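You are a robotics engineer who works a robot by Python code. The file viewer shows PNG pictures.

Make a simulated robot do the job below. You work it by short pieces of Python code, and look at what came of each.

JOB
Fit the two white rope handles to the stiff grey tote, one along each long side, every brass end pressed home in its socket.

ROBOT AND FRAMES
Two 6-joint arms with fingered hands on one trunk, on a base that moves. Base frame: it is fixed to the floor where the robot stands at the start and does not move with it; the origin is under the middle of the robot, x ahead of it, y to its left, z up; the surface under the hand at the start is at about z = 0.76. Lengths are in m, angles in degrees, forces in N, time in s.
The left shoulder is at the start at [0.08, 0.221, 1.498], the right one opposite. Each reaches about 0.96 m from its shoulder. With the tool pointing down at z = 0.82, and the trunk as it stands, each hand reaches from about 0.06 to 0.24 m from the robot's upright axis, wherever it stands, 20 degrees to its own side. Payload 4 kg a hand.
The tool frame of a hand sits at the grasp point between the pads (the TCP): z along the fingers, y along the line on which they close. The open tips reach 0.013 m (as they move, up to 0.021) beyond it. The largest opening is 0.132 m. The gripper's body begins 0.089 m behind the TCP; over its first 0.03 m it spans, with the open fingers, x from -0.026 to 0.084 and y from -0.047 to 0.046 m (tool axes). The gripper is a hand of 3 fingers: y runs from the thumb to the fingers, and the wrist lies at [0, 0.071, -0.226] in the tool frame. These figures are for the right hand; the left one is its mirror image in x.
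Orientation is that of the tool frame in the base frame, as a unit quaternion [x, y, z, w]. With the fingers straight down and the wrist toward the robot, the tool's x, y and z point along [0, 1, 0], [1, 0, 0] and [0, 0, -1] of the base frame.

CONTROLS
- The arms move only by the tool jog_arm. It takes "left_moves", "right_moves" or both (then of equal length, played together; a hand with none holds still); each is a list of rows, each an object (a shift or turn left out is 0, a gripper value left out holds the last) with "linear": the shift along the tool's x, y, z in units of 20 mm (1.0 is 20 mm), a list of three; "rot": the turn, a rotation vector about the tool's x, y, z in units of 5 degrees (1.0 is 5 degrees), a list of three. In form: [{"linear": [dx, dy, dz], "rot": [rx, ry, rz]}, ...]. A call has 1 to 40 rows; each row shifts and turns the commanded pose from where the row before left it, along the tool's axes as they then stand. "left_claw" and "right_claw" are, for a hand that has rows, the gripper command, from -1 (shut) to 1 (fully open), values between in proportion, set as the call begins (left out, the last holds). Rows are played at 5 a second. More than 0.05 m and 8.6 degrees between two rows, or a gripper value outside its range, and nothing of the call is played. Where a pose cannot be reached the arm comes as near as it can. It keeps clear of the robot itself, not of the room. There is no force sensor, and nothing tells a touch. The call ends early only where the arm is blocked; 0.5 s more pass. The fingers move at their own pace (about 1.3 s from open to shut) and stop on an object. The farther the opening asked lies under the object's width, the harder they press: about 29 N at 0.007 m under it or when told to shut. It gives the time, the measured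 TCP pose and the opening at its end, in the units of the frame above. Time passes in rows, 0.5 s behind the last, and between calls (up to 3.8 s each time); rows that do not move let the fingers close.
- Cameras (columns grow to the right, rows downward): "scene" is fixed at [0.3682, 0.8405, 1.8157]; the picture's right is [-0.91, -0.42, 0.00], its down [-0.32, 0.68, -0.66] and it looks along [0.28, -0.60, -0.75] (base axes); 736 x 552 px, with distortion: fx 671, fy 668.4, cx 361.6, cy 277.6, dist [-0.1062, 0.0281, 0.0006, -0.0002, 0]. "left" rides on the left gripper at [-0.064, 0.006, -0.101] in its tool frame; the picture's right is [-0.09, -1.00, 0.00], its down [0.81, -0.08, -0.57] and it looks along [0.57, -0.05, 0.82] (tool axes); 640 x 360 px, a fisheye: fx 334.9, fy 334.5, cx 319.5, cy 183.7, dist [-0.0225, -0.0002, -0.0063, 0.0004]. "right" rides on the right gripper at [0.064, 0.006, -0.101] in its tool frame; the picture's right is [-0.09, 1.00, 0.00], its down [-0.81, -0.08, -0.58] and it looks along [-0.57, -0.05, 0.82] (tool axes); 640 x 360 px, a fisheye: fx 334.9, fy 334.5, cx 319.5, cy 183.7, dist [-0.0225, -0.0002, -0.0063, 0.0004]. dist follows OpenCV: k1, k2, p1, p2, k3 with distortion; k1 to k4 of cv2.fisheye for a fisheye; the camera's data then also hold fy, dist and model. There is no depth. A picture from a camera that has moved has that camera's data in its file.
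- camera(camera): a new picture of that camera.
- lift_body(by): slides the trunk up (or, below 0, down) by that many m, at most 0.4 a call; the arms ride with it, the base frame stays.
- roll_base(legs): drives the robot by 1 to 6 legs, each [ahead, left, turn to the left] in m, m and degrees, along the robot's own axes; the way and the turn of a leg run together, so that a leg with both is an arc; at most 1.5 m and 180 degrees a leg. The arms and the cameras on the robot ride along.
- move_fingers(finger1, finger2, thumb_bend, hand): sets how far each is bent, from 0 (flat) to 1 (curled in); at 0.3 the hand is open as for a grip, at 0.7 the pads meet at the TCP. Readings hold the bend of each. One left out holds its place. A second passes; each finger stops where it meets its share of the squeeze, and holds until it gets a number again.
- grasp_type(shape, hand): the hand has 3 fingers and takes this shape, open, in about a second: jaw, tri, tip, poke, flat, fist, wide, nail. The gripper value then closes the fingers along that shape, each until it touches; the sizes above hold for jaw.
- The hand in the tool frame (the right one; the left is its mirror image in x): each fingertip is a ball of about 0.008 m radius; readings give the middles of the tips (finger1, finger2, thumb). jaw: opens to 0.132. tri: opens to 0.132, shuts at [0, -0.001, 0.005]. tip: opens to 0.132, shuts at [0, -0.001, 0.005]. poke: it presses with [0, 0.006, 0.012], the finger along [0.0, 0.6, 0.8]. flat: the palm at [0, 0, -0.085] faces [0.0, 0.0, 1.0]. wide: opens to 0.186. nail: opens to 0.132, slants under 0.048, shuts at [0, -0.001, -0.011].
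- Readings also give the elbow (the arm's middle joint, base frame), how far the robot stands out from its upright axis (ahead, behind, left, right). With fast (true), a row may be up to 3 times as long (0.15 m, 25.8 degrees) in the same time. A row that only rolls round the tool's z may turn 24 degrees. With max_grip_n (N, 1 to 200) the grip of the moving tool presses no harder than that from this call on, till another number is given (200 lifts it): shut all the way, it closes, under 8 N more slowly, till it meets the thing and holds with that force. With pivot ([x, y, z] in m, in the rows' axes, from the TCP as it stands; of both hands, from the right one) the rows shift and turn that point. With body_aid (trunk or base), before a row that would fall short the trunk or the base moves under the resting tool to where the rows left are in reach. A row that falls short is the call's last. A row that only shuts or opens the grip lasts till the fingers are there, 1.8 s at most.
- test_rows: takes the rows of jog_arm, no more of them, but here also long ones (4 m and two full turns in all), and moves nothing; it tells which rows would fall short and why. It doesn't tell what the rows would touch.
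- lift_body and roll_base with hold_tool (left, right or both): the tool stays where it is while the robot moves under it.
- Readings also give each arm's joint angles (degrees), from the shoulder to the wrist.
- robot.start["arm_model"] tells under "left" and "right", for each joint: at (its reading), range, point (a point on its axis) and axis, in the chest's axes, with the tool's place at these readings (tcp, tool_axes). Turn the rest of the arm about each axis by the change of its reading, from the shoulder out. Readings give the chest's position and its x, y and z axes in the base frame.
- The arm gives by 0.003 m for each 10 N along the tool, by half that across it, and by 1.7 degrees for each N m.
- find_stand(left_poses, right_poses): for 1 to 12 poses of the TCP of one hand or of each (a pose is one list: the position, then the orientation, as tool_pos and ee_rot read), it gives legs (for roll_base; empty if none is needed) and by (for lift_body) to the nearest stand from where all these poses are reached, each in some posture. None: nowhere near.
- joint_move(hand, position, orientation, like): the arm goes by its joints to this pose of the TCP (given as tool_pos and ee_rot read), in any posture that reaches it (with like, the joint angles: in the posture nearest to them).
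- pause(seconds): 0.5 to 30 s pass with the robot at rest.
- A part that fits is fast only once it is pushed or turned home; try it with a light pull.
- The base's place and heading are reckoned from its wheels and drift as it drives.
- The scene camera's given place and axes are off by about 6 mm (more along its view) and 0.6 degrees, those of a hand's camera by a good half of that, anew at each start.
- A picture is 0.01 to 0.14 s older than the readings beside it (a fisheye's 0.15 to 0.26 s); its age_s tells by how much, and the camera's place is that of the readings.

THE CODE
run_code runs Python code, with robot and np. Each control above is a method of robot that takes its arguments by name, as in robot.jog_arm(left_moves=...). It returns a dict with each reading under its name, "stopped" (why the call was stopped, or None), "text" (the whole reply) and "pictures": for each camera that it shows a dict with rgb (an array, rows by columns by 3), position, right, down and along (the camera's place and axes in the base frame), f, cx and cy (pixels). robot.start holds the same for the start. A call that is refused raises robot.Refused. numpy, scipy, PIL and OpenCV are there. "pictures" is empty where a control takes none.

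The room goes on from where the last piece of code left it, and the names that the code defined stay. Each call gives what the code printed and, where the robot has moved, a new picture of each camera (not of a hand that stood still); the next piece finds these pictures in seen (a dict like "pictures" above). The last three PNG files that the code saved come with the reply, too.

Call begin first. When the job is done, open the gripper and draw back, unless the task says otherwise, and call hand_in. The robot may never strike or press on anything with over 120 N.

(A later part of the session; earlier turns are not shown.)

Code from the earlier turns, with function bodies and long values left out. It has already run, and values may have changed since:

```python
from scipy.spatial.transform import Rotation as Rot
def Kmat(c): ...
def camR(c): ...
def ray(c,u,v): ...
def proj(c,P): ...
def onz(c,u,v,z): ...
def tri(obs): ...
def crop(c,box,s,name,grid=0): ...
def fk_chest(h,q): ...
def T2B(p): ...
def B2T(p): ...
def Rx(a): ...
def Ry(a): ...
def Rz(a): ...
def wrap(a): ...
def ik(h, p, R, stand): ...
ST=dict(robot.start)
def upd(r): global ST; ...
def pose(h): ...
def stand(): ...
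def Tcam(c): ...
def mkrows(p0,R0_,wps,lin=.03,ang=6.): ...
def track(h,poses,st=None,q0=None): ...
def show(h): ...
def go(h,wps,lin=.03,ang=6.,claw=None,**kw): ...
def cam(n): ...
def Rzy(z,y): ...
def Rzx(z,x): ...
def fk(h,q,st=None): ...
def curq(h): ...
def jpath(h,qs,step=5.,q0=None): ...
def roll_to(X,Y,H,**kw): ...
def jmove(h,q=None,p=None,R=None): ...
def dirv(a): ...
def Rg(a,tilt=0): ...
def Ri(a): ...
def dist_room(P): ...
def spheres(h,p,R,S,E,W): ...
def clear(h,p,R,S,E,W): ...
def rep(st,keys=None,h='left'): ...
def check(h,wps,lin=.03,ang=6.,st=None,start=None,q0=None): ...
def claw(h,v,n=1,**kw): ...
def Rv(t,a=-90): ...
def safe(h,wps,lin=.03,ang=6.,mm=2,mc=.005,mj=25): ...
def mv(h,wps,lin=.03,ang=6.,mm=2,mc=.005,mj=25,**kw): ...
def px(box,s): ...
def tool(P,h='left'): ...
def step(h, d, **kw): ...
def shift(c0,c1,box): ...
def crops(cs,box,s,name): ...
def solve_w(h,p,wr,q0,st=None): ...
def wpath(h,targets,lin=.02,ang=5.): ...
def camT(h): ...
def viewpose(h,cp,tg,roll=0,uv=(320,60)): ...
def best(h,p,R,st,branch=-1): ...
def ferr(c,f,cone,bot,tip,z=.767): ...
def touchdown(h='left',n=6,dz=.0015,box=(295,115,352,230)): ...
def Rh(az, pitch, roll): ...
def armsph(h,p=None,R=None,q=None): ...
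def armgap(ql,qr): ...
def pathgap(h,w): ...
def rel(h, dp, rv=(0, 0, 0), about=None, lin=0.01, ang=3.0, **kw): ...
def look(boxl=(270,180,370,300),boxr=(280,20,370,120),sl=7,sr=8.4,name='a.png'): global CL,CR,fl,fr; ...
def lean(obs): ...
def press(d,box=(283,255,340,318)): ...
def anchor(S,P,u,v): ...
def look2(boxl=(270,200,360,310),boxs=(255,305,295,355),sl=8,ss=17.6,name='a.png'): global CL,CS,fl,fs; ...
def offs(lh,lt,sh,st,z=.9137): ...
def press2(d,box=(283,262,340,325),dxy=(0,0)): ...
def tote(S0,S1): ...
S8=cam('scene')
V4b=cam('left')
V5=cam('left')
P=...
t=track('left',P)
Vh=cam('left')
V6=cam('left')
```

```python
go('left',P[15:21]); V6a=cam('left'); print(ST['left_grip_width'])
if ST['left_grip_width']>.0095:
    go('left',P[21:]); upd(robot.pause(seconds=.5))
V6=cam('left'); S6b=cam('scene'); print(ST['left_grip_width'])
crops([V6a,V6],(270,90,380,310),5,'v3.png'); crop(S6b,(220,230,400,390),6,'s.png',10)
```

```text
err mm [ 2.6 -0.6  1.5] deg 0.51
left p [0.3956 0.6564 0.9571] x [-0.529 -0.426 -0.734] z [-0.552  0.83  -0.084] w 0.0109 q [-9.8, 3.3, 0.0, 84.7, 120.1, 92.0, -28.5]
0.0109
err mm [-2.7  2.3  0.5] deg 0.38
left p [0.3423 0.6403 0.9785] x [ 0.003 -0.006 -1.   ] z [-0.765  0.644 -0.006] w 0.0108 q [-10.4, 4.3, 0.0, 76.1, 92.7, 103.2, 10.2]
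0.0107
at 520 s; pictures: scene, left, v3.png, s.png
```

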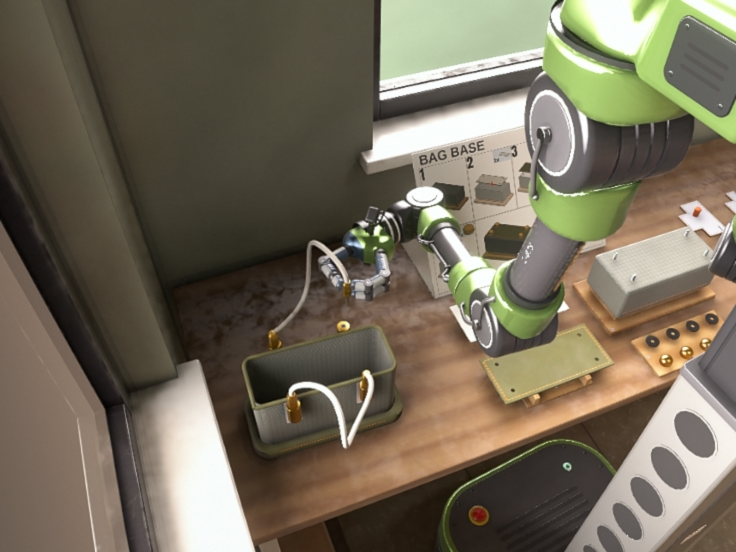

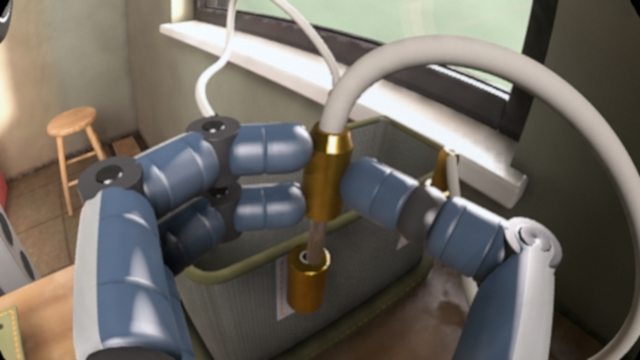

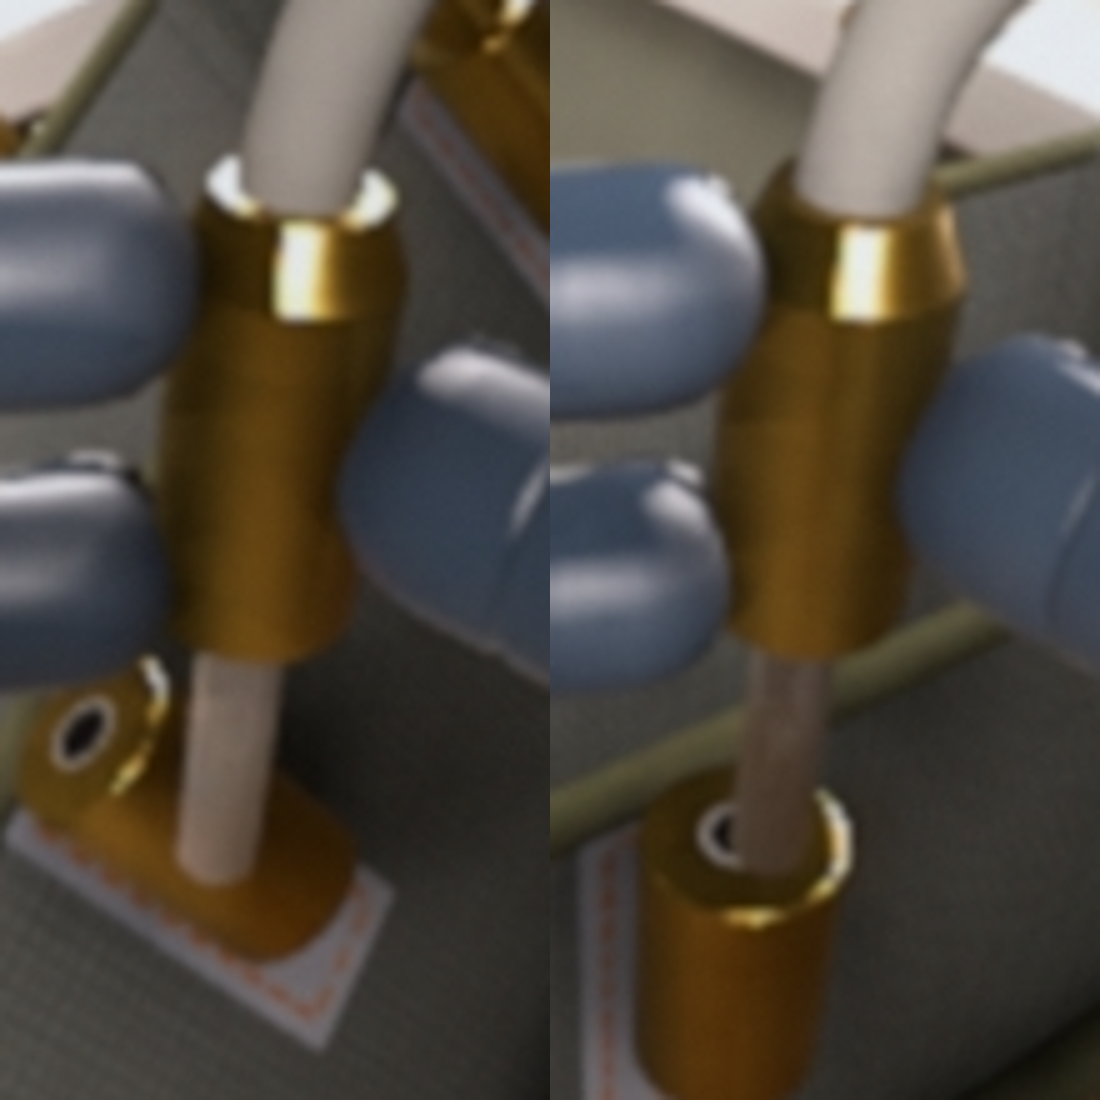

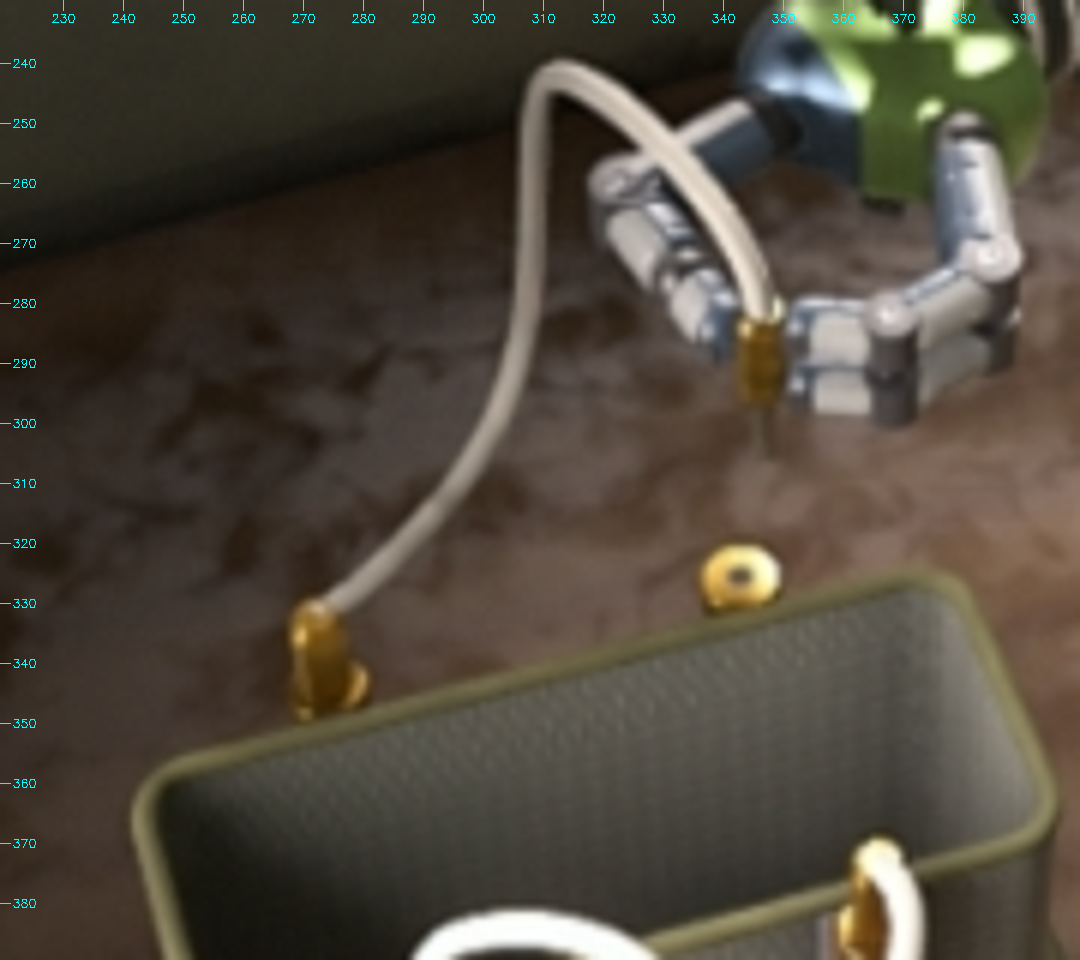

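```python
hole=onz(V6,307.8,256.3,.9137); print('hole',hole)
Sa=anchor(S6b,hole,342.5,325.1)
tip,e1=tri([(V6,314.2,260.3),(Sa,346.8,305.2)]); top,e2=tri([(V6,331.5,127),(Sa,345.8,281.6)])
dr=(tip-top)/np.linalg.norm(tip-top)
print(tip,e1,top,e2); print('len',np.linalg.norm(tip-top),'dir',dr); print(tool(tip),tool(top))
p,R=pose('left'); tipT=R.T@(tip-p)
rv=np.cross(dr,[0,0,-1]); print(np.degrees(rv))
assert np.degrees(np.linalg.norm(rv))<5 and abs(tipT[0]-.038)<.003
Rn=Rot.from_rotvec(rv*.8).as_matrix()@R
pn=hole+[0,0,.008]-Rn@tipT; print(pn)
mv('left',[(pn+[0,0,.008],Rn),(pn,Rn)],lin=.01)
BS=(325,288,365,338)
look2(boxs=BS); print(ST['left_grip_width'])
```

```text
hole [0.3291 0.6487 0.9137]
off mm [4.9 0.1 3.5]
[0.3487 0.6339 0.9384] [array([-0.8,  0.1]), array([-0.2, -0. ])] [0.3489 0.6343 0.9993] [array([-0.9,  0.2]), array([-0.2, -0.1])]
len 0.06095825786359442 dir [-0.0041 -0.0072 -1.    ]
[40.2945  0.8324 -8.4693] [-20.6621   0.4718  -8.7372]
[ 0.4146 -0.2367  0.    ]
[0.3229 0.6548 0.962 ]
ok rows 4 margin 13.1 jump 1.9 (0.042, 'wrist-sign') end q [ -8.   2.   0.  75.  92. 100.  13.]
err mm [ 0.3 -1.5  0.1] deg 0.26
left p [0.3232 0.6533 0.9621] x [ 0.003  0.003 -1.   ] z [-0.765  0.644 -0.   ] w 0.0101 q [-8.4, 2.1, 0.0, 75.3, 92.4, 101.2, 13.2]
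0.0101
at 522 s; pictures: scene, left, a.png
```

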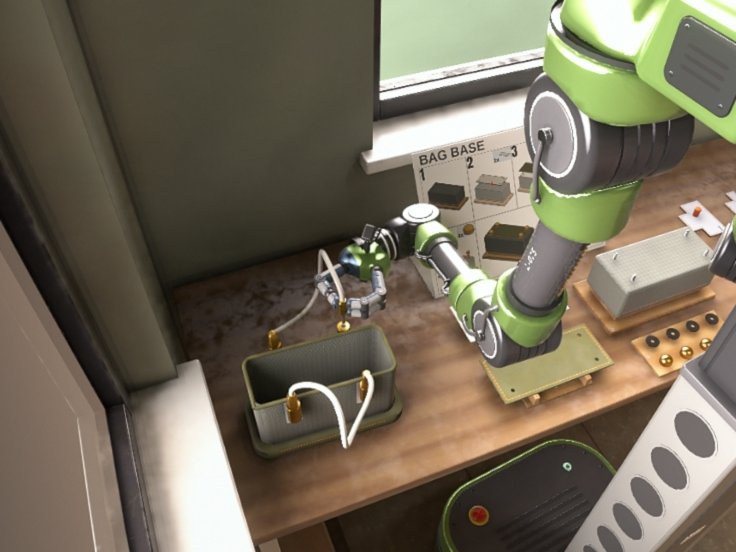

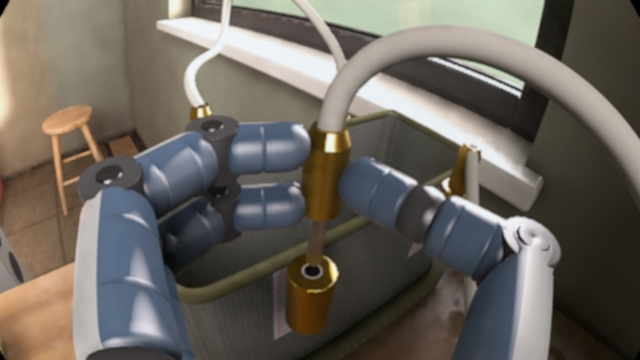

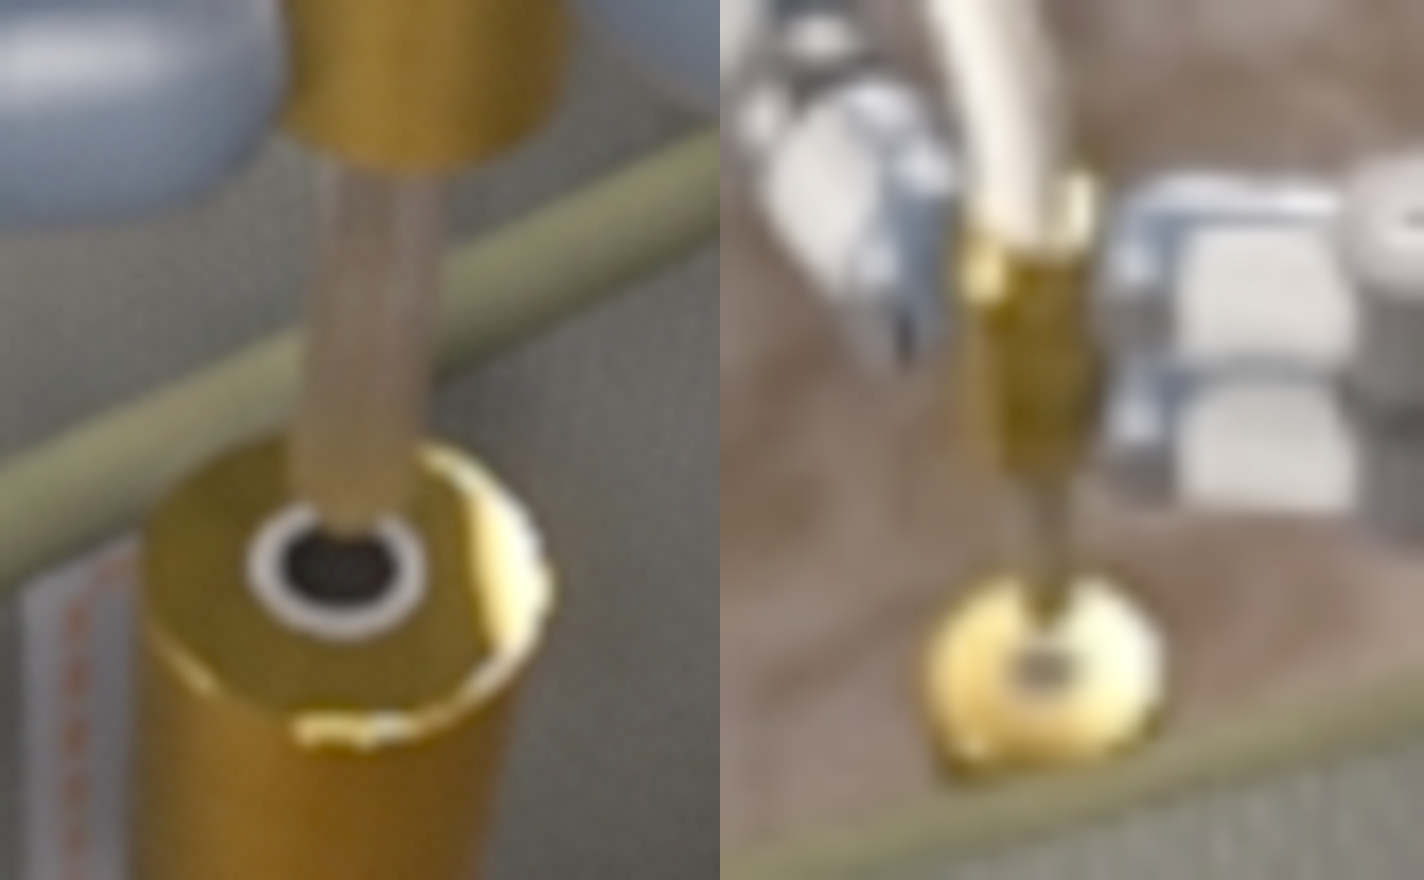

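```python
H,T,Sa=offs((338,567),(350,492),(1043,668),(1046,605))
d=H+[0,0,.002]-T; print(d)
assert np.linalg.norm(d[:2])<.004 and -.009<d[2]<0
step('left',d,lin=.004); look2(boxs=BS); crops([V6,CL],(270,90,380,310),5,'v3.png')
```

```text
off mm [6.3 1.6 4.2]
hole [0.33   0.6496 0.9137] tip [0.3312 0.6486 0.9217] [array([0.1, 0. ]), array([0., 0.])] tip-hole mm [ 1.2 -1.   8. ] tool [40.3179 -1.853  -9.3235]
[-0.0012  0.001  -0.006 ]
moved [-0.2  0.9 -7.1] now [0.3226 0.6541 0.9549] rot [-0.11  0.46 -0.09] w 0.0101 [[-0.0123, 0.0125, -0.0105], [0.0119, 0.0123, -0.0112], [0.0, -0.0142, -0.0108]]
at 523 s; pictures: scene, left, a.png, v3.png
```

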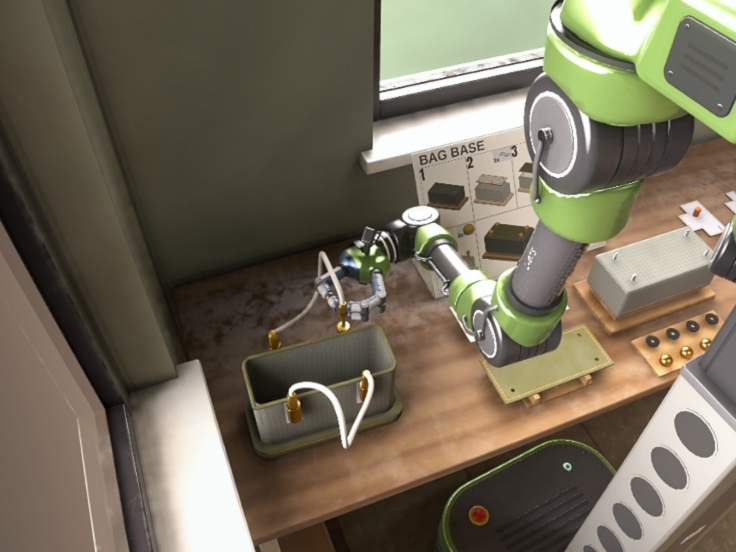

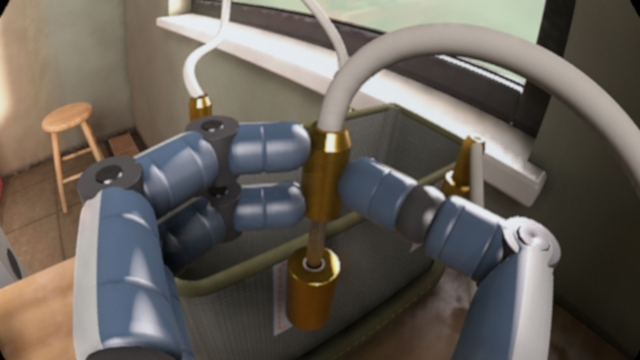

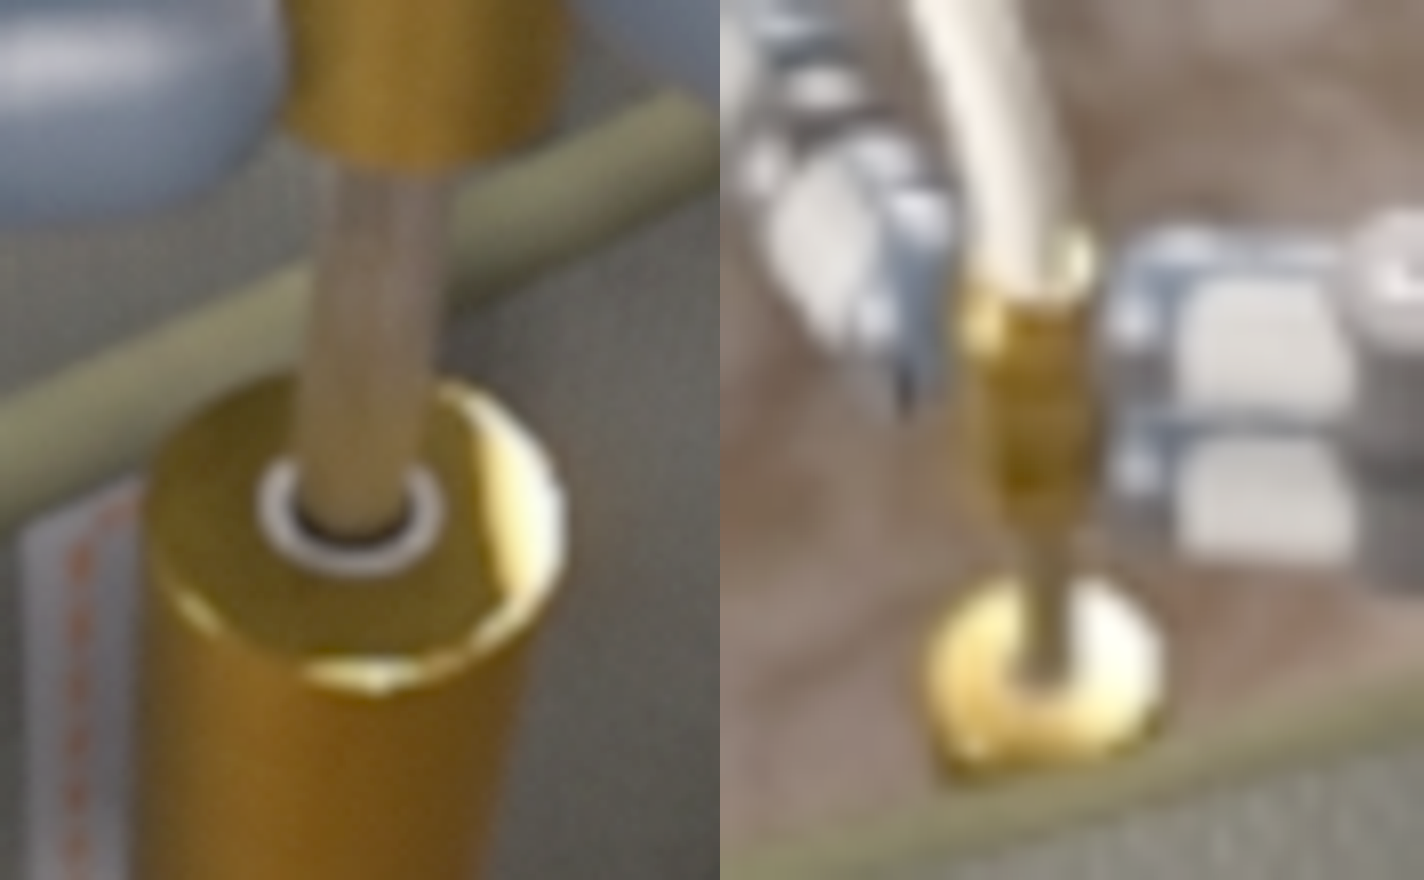

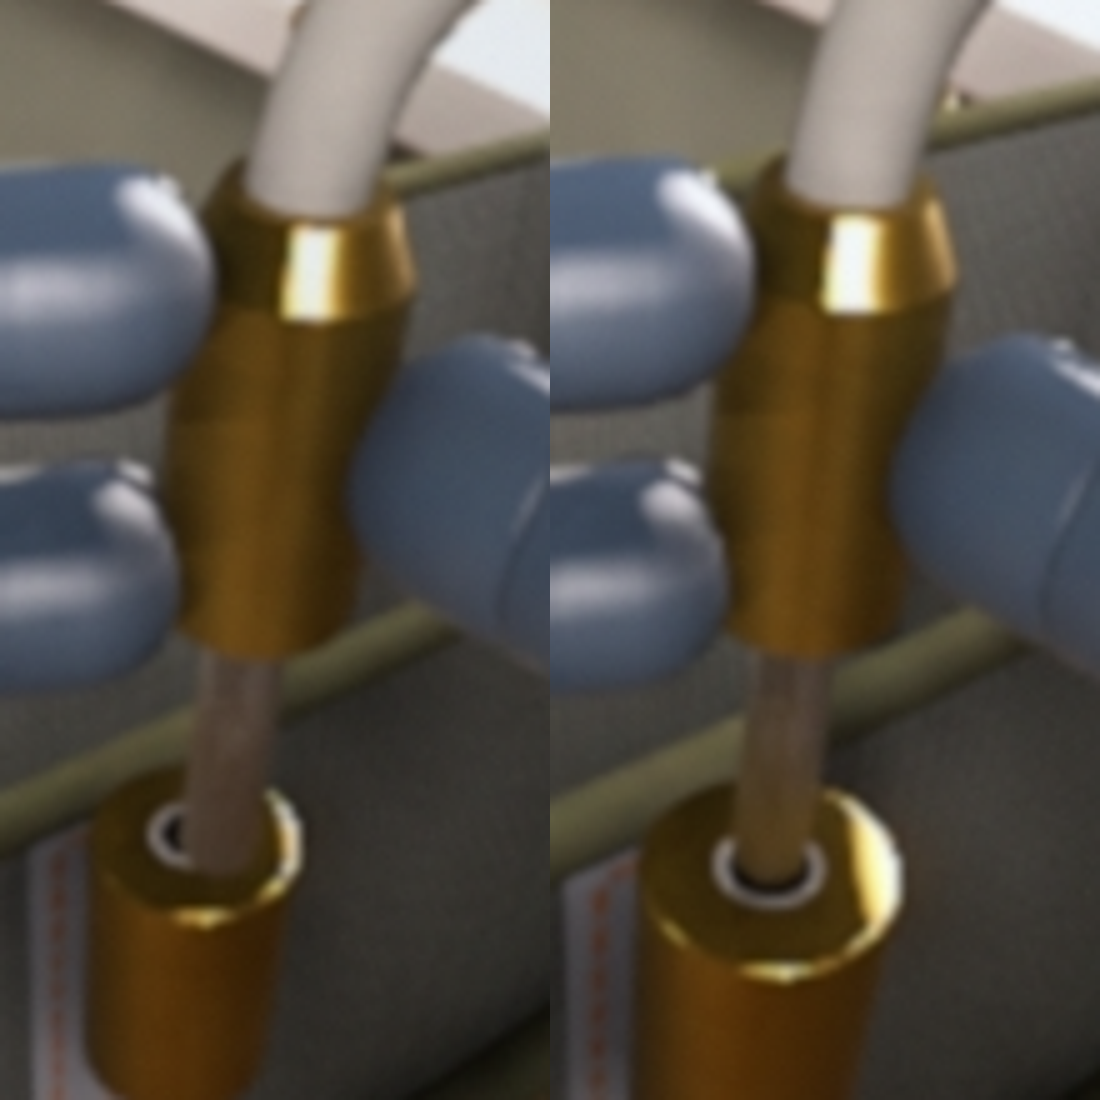

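```python
def press2(d,box=(283,262,340,325),dxy=(0,0)):
    C0=CL;S0=CS; rel('left',[dxy[0],dxy[1],-d],lin=.0015); look2((270,110,370,300),BS,4.5,17)
    s=shift(C0,CL,(305,125,350,200))
    print('  ferrule in hand',s,'socket',shift(C0,CL,box),'tote(scene)',shift(S0,CS,(236,360,400,462)),'z',pose('left')[0][2],ST['left_grip_width']); return s
s=press2(.004)
if abs(s[1])<1.5: s=press2(.005,box=(283,258,340,322))
```

```text
moved [ 0.3 -0.4 -2.9] now [0.3229 0.6537 0.9521] w 0.0101
  ferrule in hand [0.03 0.   1.  ] socket [ 0.35 -4.97  0.95] tote(scene) [-0. -0.  1.] z 0.9517 0.0101
moved [-1.1  0.9 -5.7] now [0.3219 0.6546 0.946 ] w 0.0097
  ferrule in hand [-0.3   0.18  0.99] socket [ 0.09 -7.21  0.96] tote(scene) [0. 0. 1.] z 0.946 0.0097
at 526 s; pictures: scene, left, a.png
```

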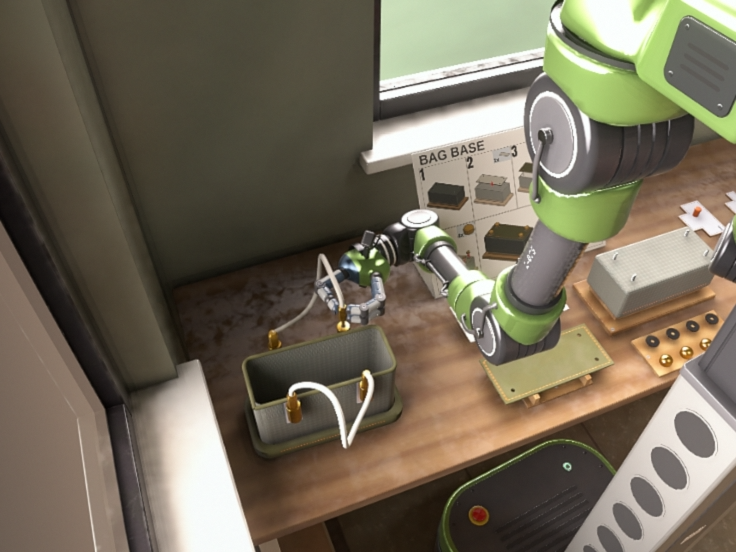

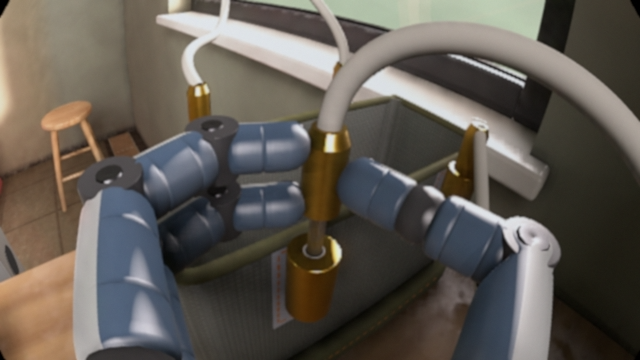

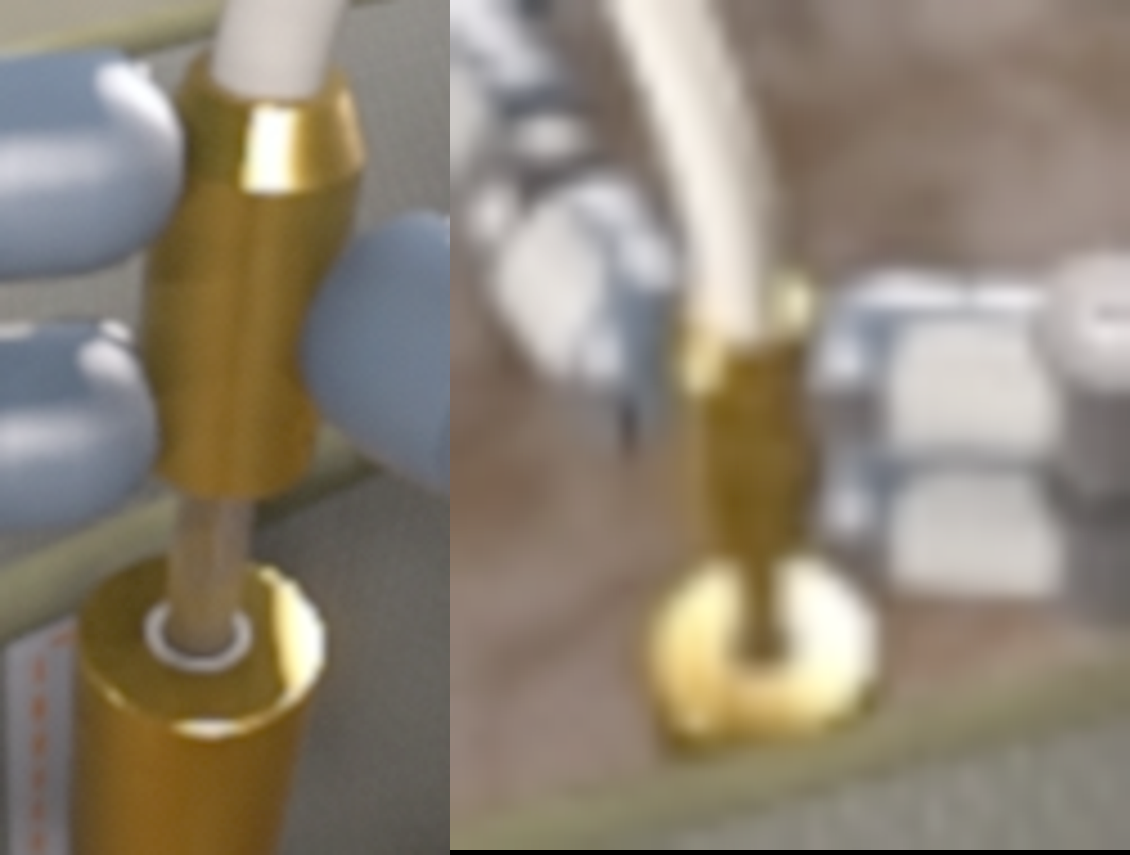

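```python
s=press2(.005,box=(283,252,340,318))
claw('left',-1,1,max_grip_n=17); press2(.004,box=(283,248,340,314)); press2(.003,box=(283,245,340,310)); tote(S8,CS)
```

```text
moved [-0.4 -0.1 -3.9] now [0.3214 0.6545 0.9421] w 0.0097
  ferrule in hand [-0.31 -1.61  0.99] socket [ 1.05 -6.92  0.98] tote(scene) [-0.  0.  1.] z 0.9419 0.0097
-1 w 0.0101 [[-0.0121, 0.0117, -0.0105], [0.0115, 0.0119, -0.011], [-0.0002, -0.0124, -0.0134]] [0.73, 0.73, 0.54]
moved [ 2.  -0.3 -3.6] now [0.3234 0.6543 0.9383] w 0.0101
  ferrule in hand [-0.26  0.45  0.98] socket [ 0.76 -6.96  0.97] tote(scene) [0. 0. 1.] z 0.938 0.0101
moved [-0.5 -0.2 -0.6] now [0.3229 0.6542 0.9374] w 0.0101
  ferrule in hand [0.22 0.05 1.  ] socket [-0.1  -4.43  0.97] tote(scene) [-0. -0.  1.] z 0.9373 0.0101
base near-left [-0.01 -0.01  1.  ]; base right [0.17 0.11 0.94]; rim far-right [ 3.7  10.28  0.67]; rim near-left [-0.01 -0.02  1.  ]; NR [ 0.16 -0.03  0.98]; FR [-7.12  1.58  0.59];
at 531 s; pictures: scene, left, a.png
```

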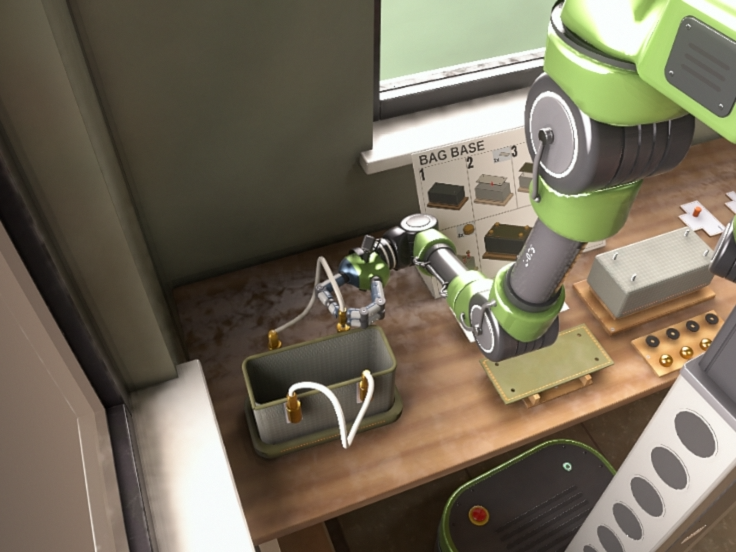

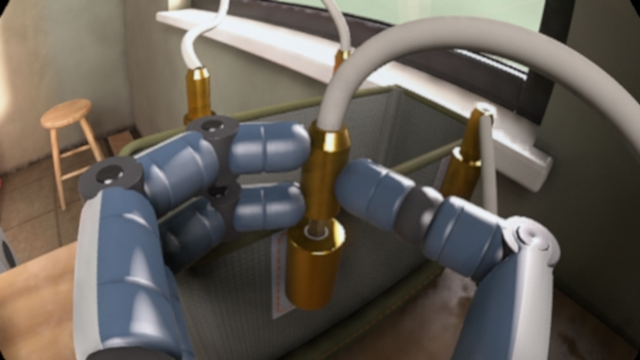

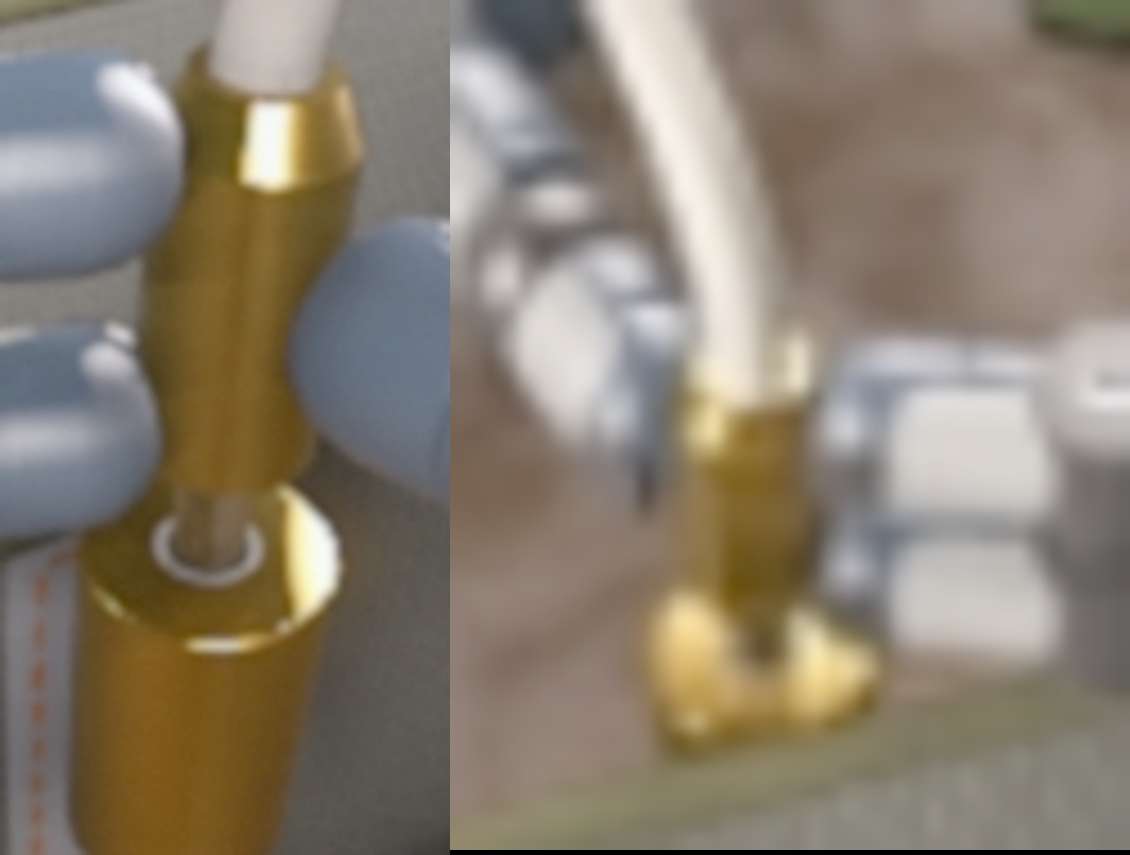

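```python
p,R=pose('left'); ax=p+R@np.array([0,-.001,-.0095])
Q=Rot.from_euler('z',12,degrees=True).as_matrix(); pp=ax+Q@(p-ax)
assert safe('left',[(pp+[0,0,.007],Q@R),(pp+[0,0,-.012],Q@R)])
step('left',[0,0,.0015]); claw('left',-.62,1)
step('left',[0,0,.0065],lin=.004)
p,R=pose('left'); ax=p+R@np.array([0,-.001,-.0095])
rel('left',[0,0,0],rv=(0,0,12),about=ax,ang=3)
look2((250,110,390,320),BS,4.5,17); show('left')
```

```text
ok rows 3 margin 7.2 jump 5.9 (0.02, 'wrist-sign') end q [ -4.  12.   0.  56.  97. 107.  24.]
moved [ 0.1 -0.   0.1] now [0.323  0.6542 0.9374] rot [0. 0. 0.] w 0.0101 [[-0.0121, 0.0117, -0.0105], [0.0115, 0.0119, -0.011], [-0.0002, -0.0124, -0.0134]]
-0.62 w 0.0248 [[-0.0122, 0.0211, -0.0098], [0.0119, 0.0205, -0.0112], [0.0, -0.0205, -0.0119]] [0.68, 0.68, 0.48]
moved [-0.9  0.2  6.2] now [0.322  0.6545 0.9432] rot [-0.01  0.11  0.01] w 0.025 [[-0.0122, 0.0211, -0.0098], [0.0119, 0.0205, -0.0112], [0.0, -0.0205, -0.0119]]
moved [ 1.2 -0.8  0. ] now [0.3232 0.6537 0.9432] w 0.025
left p [0.3229 0.6536 0.9432] x [ 0.004  0.005 -1.   ] z [-0.881  0.473 -0.001] w 0.025 q [-4.1, 9.4, 0.0, 63.2, 95.9, 108.2, 18.7]
at 535 s; pictures: scene, left, a.png
```

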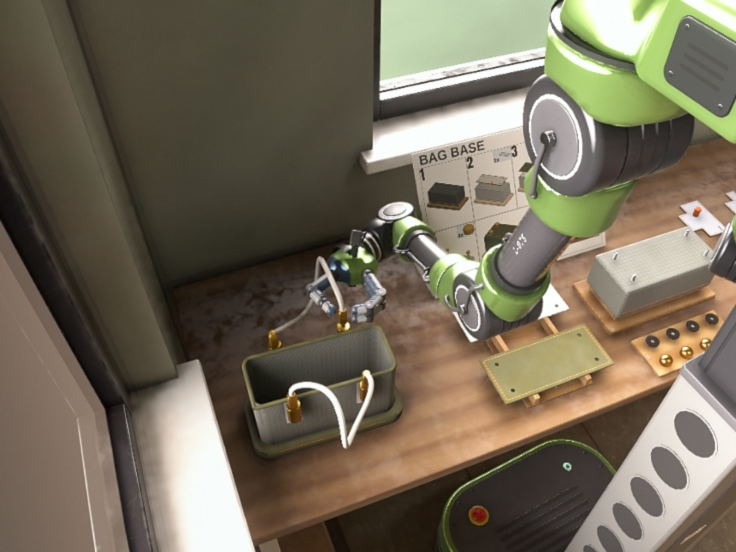

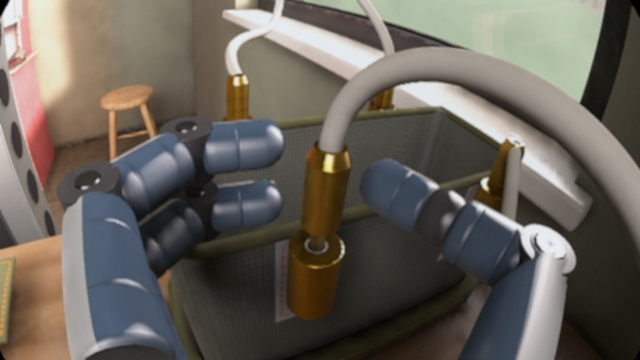

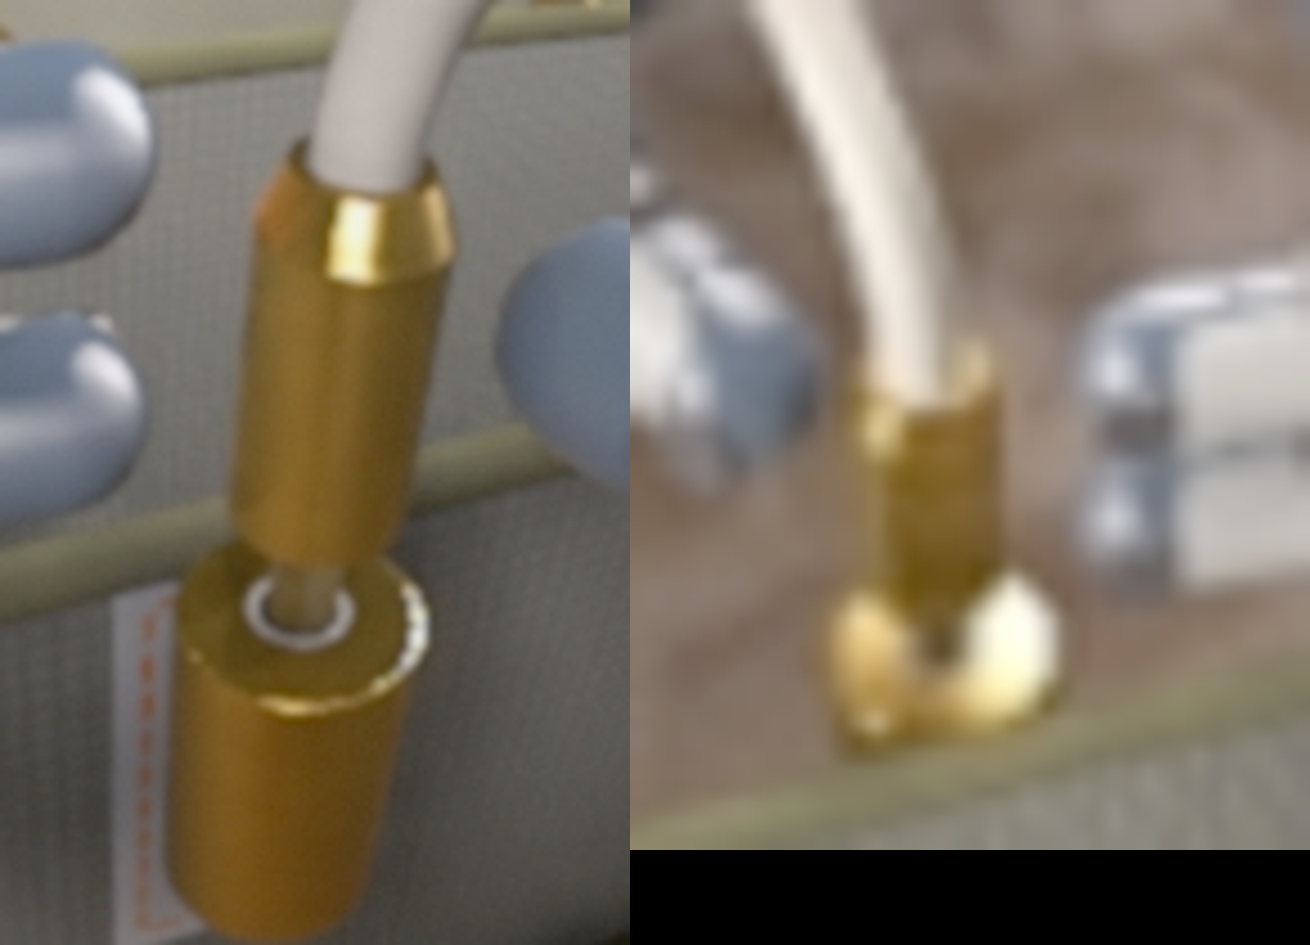

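```python
step('left',[0,0,-.0014],lin=.004)
claw('left',-1,2,max_grip_n=26)
look2((270,110,370,300),BS,4.5,17)
def tote(S0,S1):
    for n,b in (('base near-left',(244,435,290,462)),('base right',(380,392,406,425)),('rim far-left',(238,350,266,378)),('rim near-left',(246,392,280,415)),('NR',(352,368,378,402))):
        print(n,shift(S0,S1,b),end='; ')
    print()
tote(S8,CS)
press2(.004,box=(283,250,340,315),dxy=(-.0004,.0002)); press2(.004,box=(283,245,340,310),dxy=(-.0006,.0003)); tote(S8,CS)
```

```text
moved [-2.1 -0.2 -1.3] now [0.3208 0.6534 0.9419] rot [0. 0. 0.] w 0.025 [[-0.0122, 0.0211, -0.0098], [0.0119, 0.0205, -0.0112], [0.0, -0.0205, -0.0119]]
-1 w 0.0098 [[-0.0117, 0.0116, -0.0105], [0.0115, 0.0124, -0.011], [0.0001, -0.0125, -0.0139]] [0.73, 0.72, 0.55]
base near-left [ 0.01 -0.03  1.  ]; base right [0.12 0.06 0.96]; rim far-left [0.11 0.2  0.84]; rim near-left [-0.01 -0.02  1.  ]; NR [ 0.16 -0.02  0.98]; 
moved [ 0.5  0.1 -0.9] now [0.3212 0.6539 0.9409] w 0.0098
  ferrule in hand [-0.04 -1.15  0.99] socket [ 0.09 -2.18  0.94] tote(scene) [-0.  0.  1.] z 0.9409 0.0098
moved [-1.  -0.3 -5.5] now [0.3202 0.6536 0.9354] w 0.0098
  ferrule in hand [ 0.09 -0.18  0.99] socket [ 0.34 -6.96  0.93] tote(scene) [0. 0. 1.] z 0.9353 0.0098
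base near-left [ 0.01 -0.01  1.  ]; base right [0.15 0.09 0.97]; rim far-left [0.1  0.18 0.84]; rim near-left [ 0.   -0.02  1.  ]; NR [ 0.15 -0.02  0.98];
at 541 s; pictures: scene, left, a.png
```

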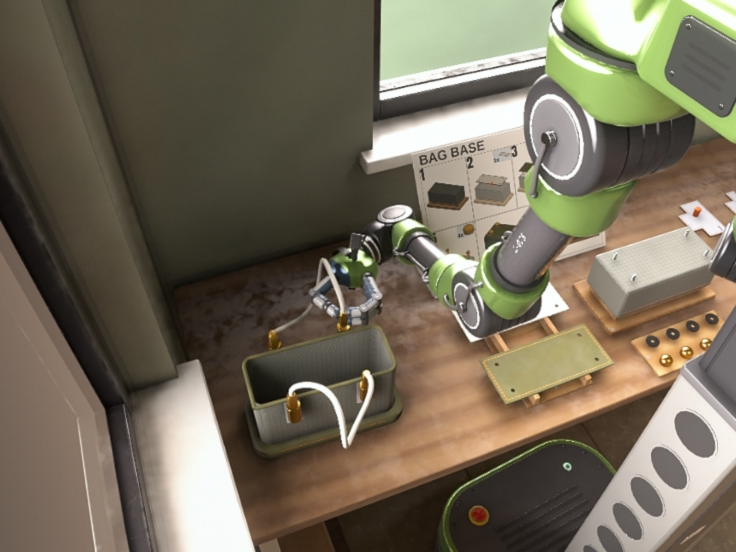

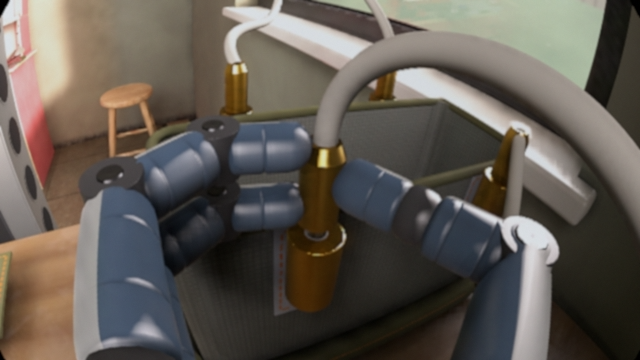

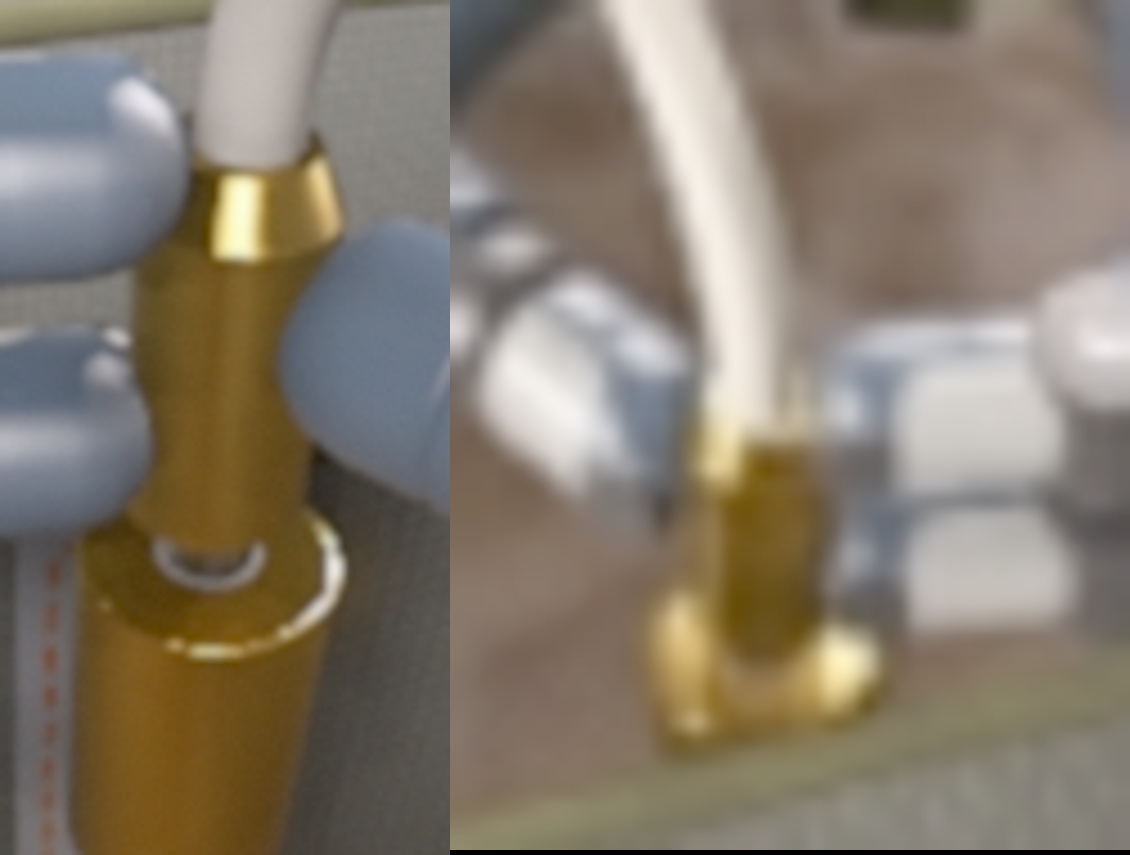

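```python
press2(.004,box=(283,243,340,308),dxy=(-.0004,.0002)); tote(S8,CS)
press2(.003,box=(283,240,340,306),dxy=(-.0004,.0002)); tote(S8,CS); print(ST['left_fingertips'])
```

```text
moved [ 1.7  0.4 -2.8] now [0.3218 0.654  0.9325] w 0.0099
  ferrule in hand [-0.06 -0.13  0.99] socket [ 0.96 -6.81  0.91] tote(scene) [0. 0. 1.] z 0.9324 0.0099
base near-left [ 0.   -0.02  1.  ]; base right [0.16 0.11 0.97]; rim far-left [0.1  0.19 0.84]; rim near-left [ 0.01 -0.02  1.  ]; NR [ 0.15 -0.02  0.98]; 
moved [-0.1 -0.2 -2.6] now [0.3217 0.6538 0.9298] w 0.0099
  ferrule in hand [0.01 0.03 1.  ] socket [-0.03 -5.24  0.93] tote(scene) [-0.  0.  1.] z 0.9297 0.0099
base near-left [-0.   -0.02  1.  ]; base right [0.18 0.12 0.96]; rim far-left [0.1  0.18 0.84]; rim near-left [ 0.02 -0.02  1.  ]; NR [ 0.15 -0.02  0.98]; 
[[-0.0117, 0.0116, -0.0105], [0.0115, 0.0124, -0.011], [0.0001, -0.0125, -0.0139]]
at 544 s; pictures: scene, left, a.png
```

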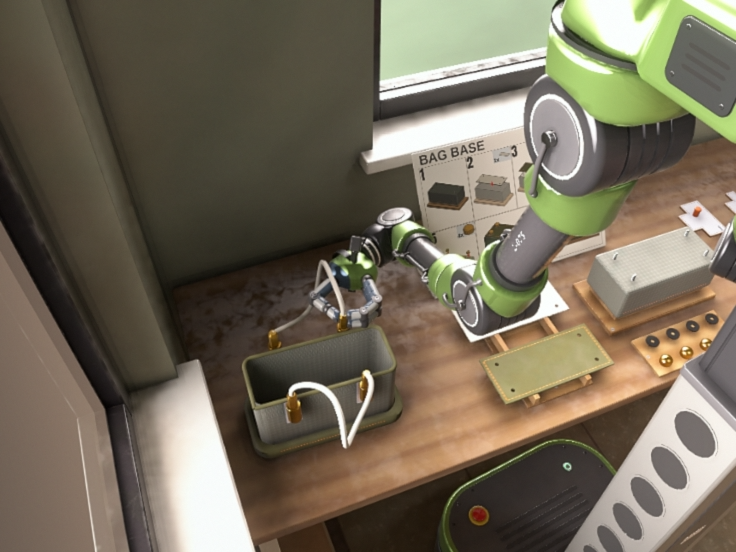

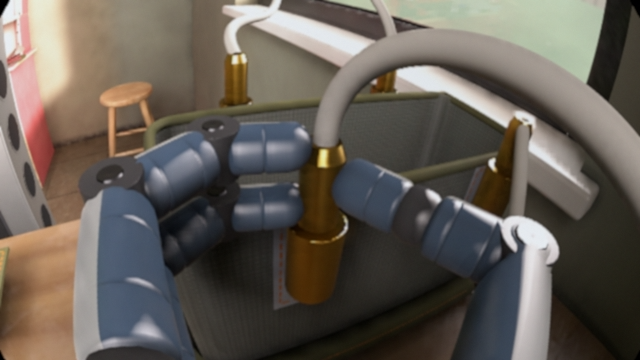

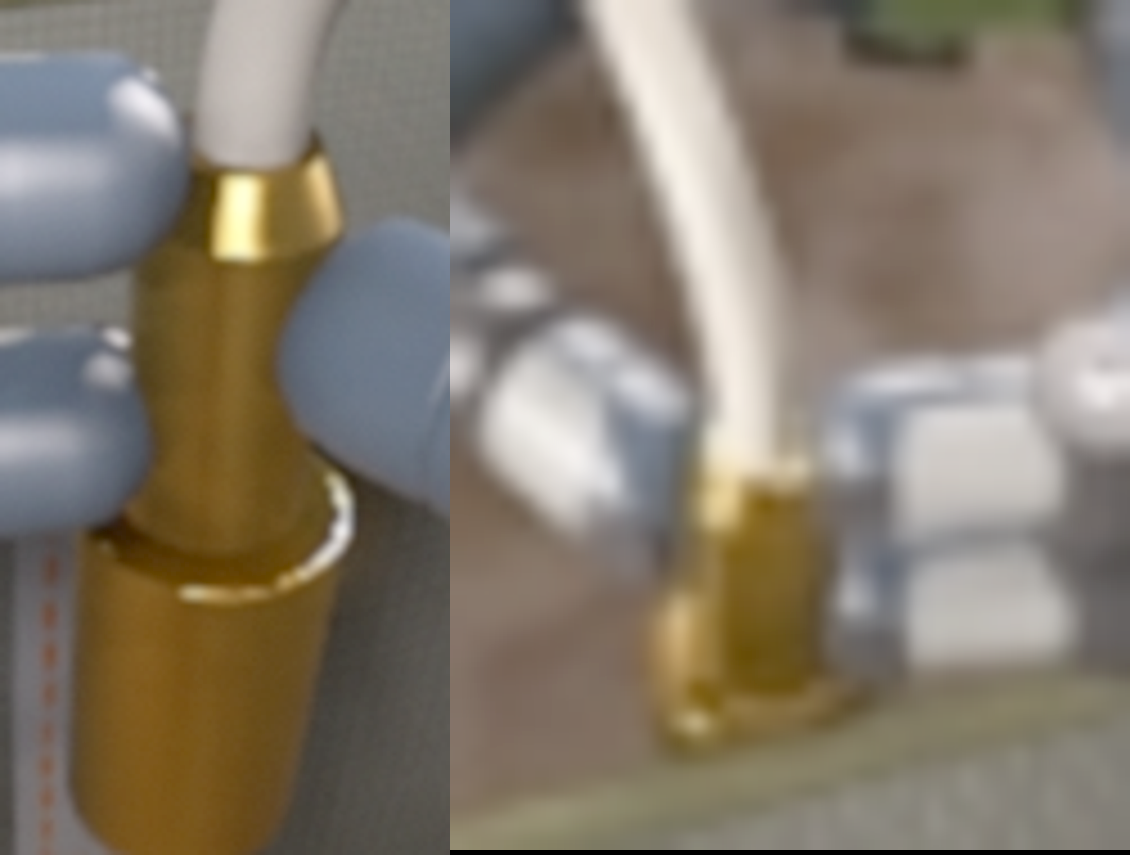

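```python
for d in (.003,.002,.002):
    press2(d,box=(283,237,340,304),dxy=(-.0002,.0001))
tote(S8,CS); print(ST['left_fingertips'])
```

```text
moved [ 0.   0.6 -1.7] now [0.3217 0.6543 0.928 ] w 0.0099
  ferrule in hand [ 0.12 -0.45  0.99] socket [ 0.34 -1.93  0.91] tote(scene) [0. 0. 1.] z 0.9279 0.0099
moved [ 0.1 -0.1 -0.2] now [0.3218 0.6543 0.9277] w 0.0099
  ferrule in hand [ 0.11 -0.84  1.  ] socket [ 0.24 -1.07  0.95] tote(scene) [-0.  0.  1.] z 0.9277 0.0099
moved [ 0.1 -0.6  0.3] now [0.3219 0.6537 0.928 ] w 0.0099
  ferrule in hand [-0.01 -1.46  0.99] socket [ 0.14 -1.19  0.96] tote(scene) [-0.    0.01  1.  ] z 0.9278 0.0098
base near-left [0.02 0.02 1.  ]; base right [0.21 0.17 0.96]; rim far-left [0.13 0.25 0.84]; rim near-left [ 0.02 -0.01  1.  ]; NR [ 0.16 -0.02  0.98]; 
[[-0.0117, 0.0116, -0.0105], [0.0125, 0.0114, -0.0106], [0.0001, -0.0125, -0.0139]]
at 547 s; pictures: scene, a.png
```

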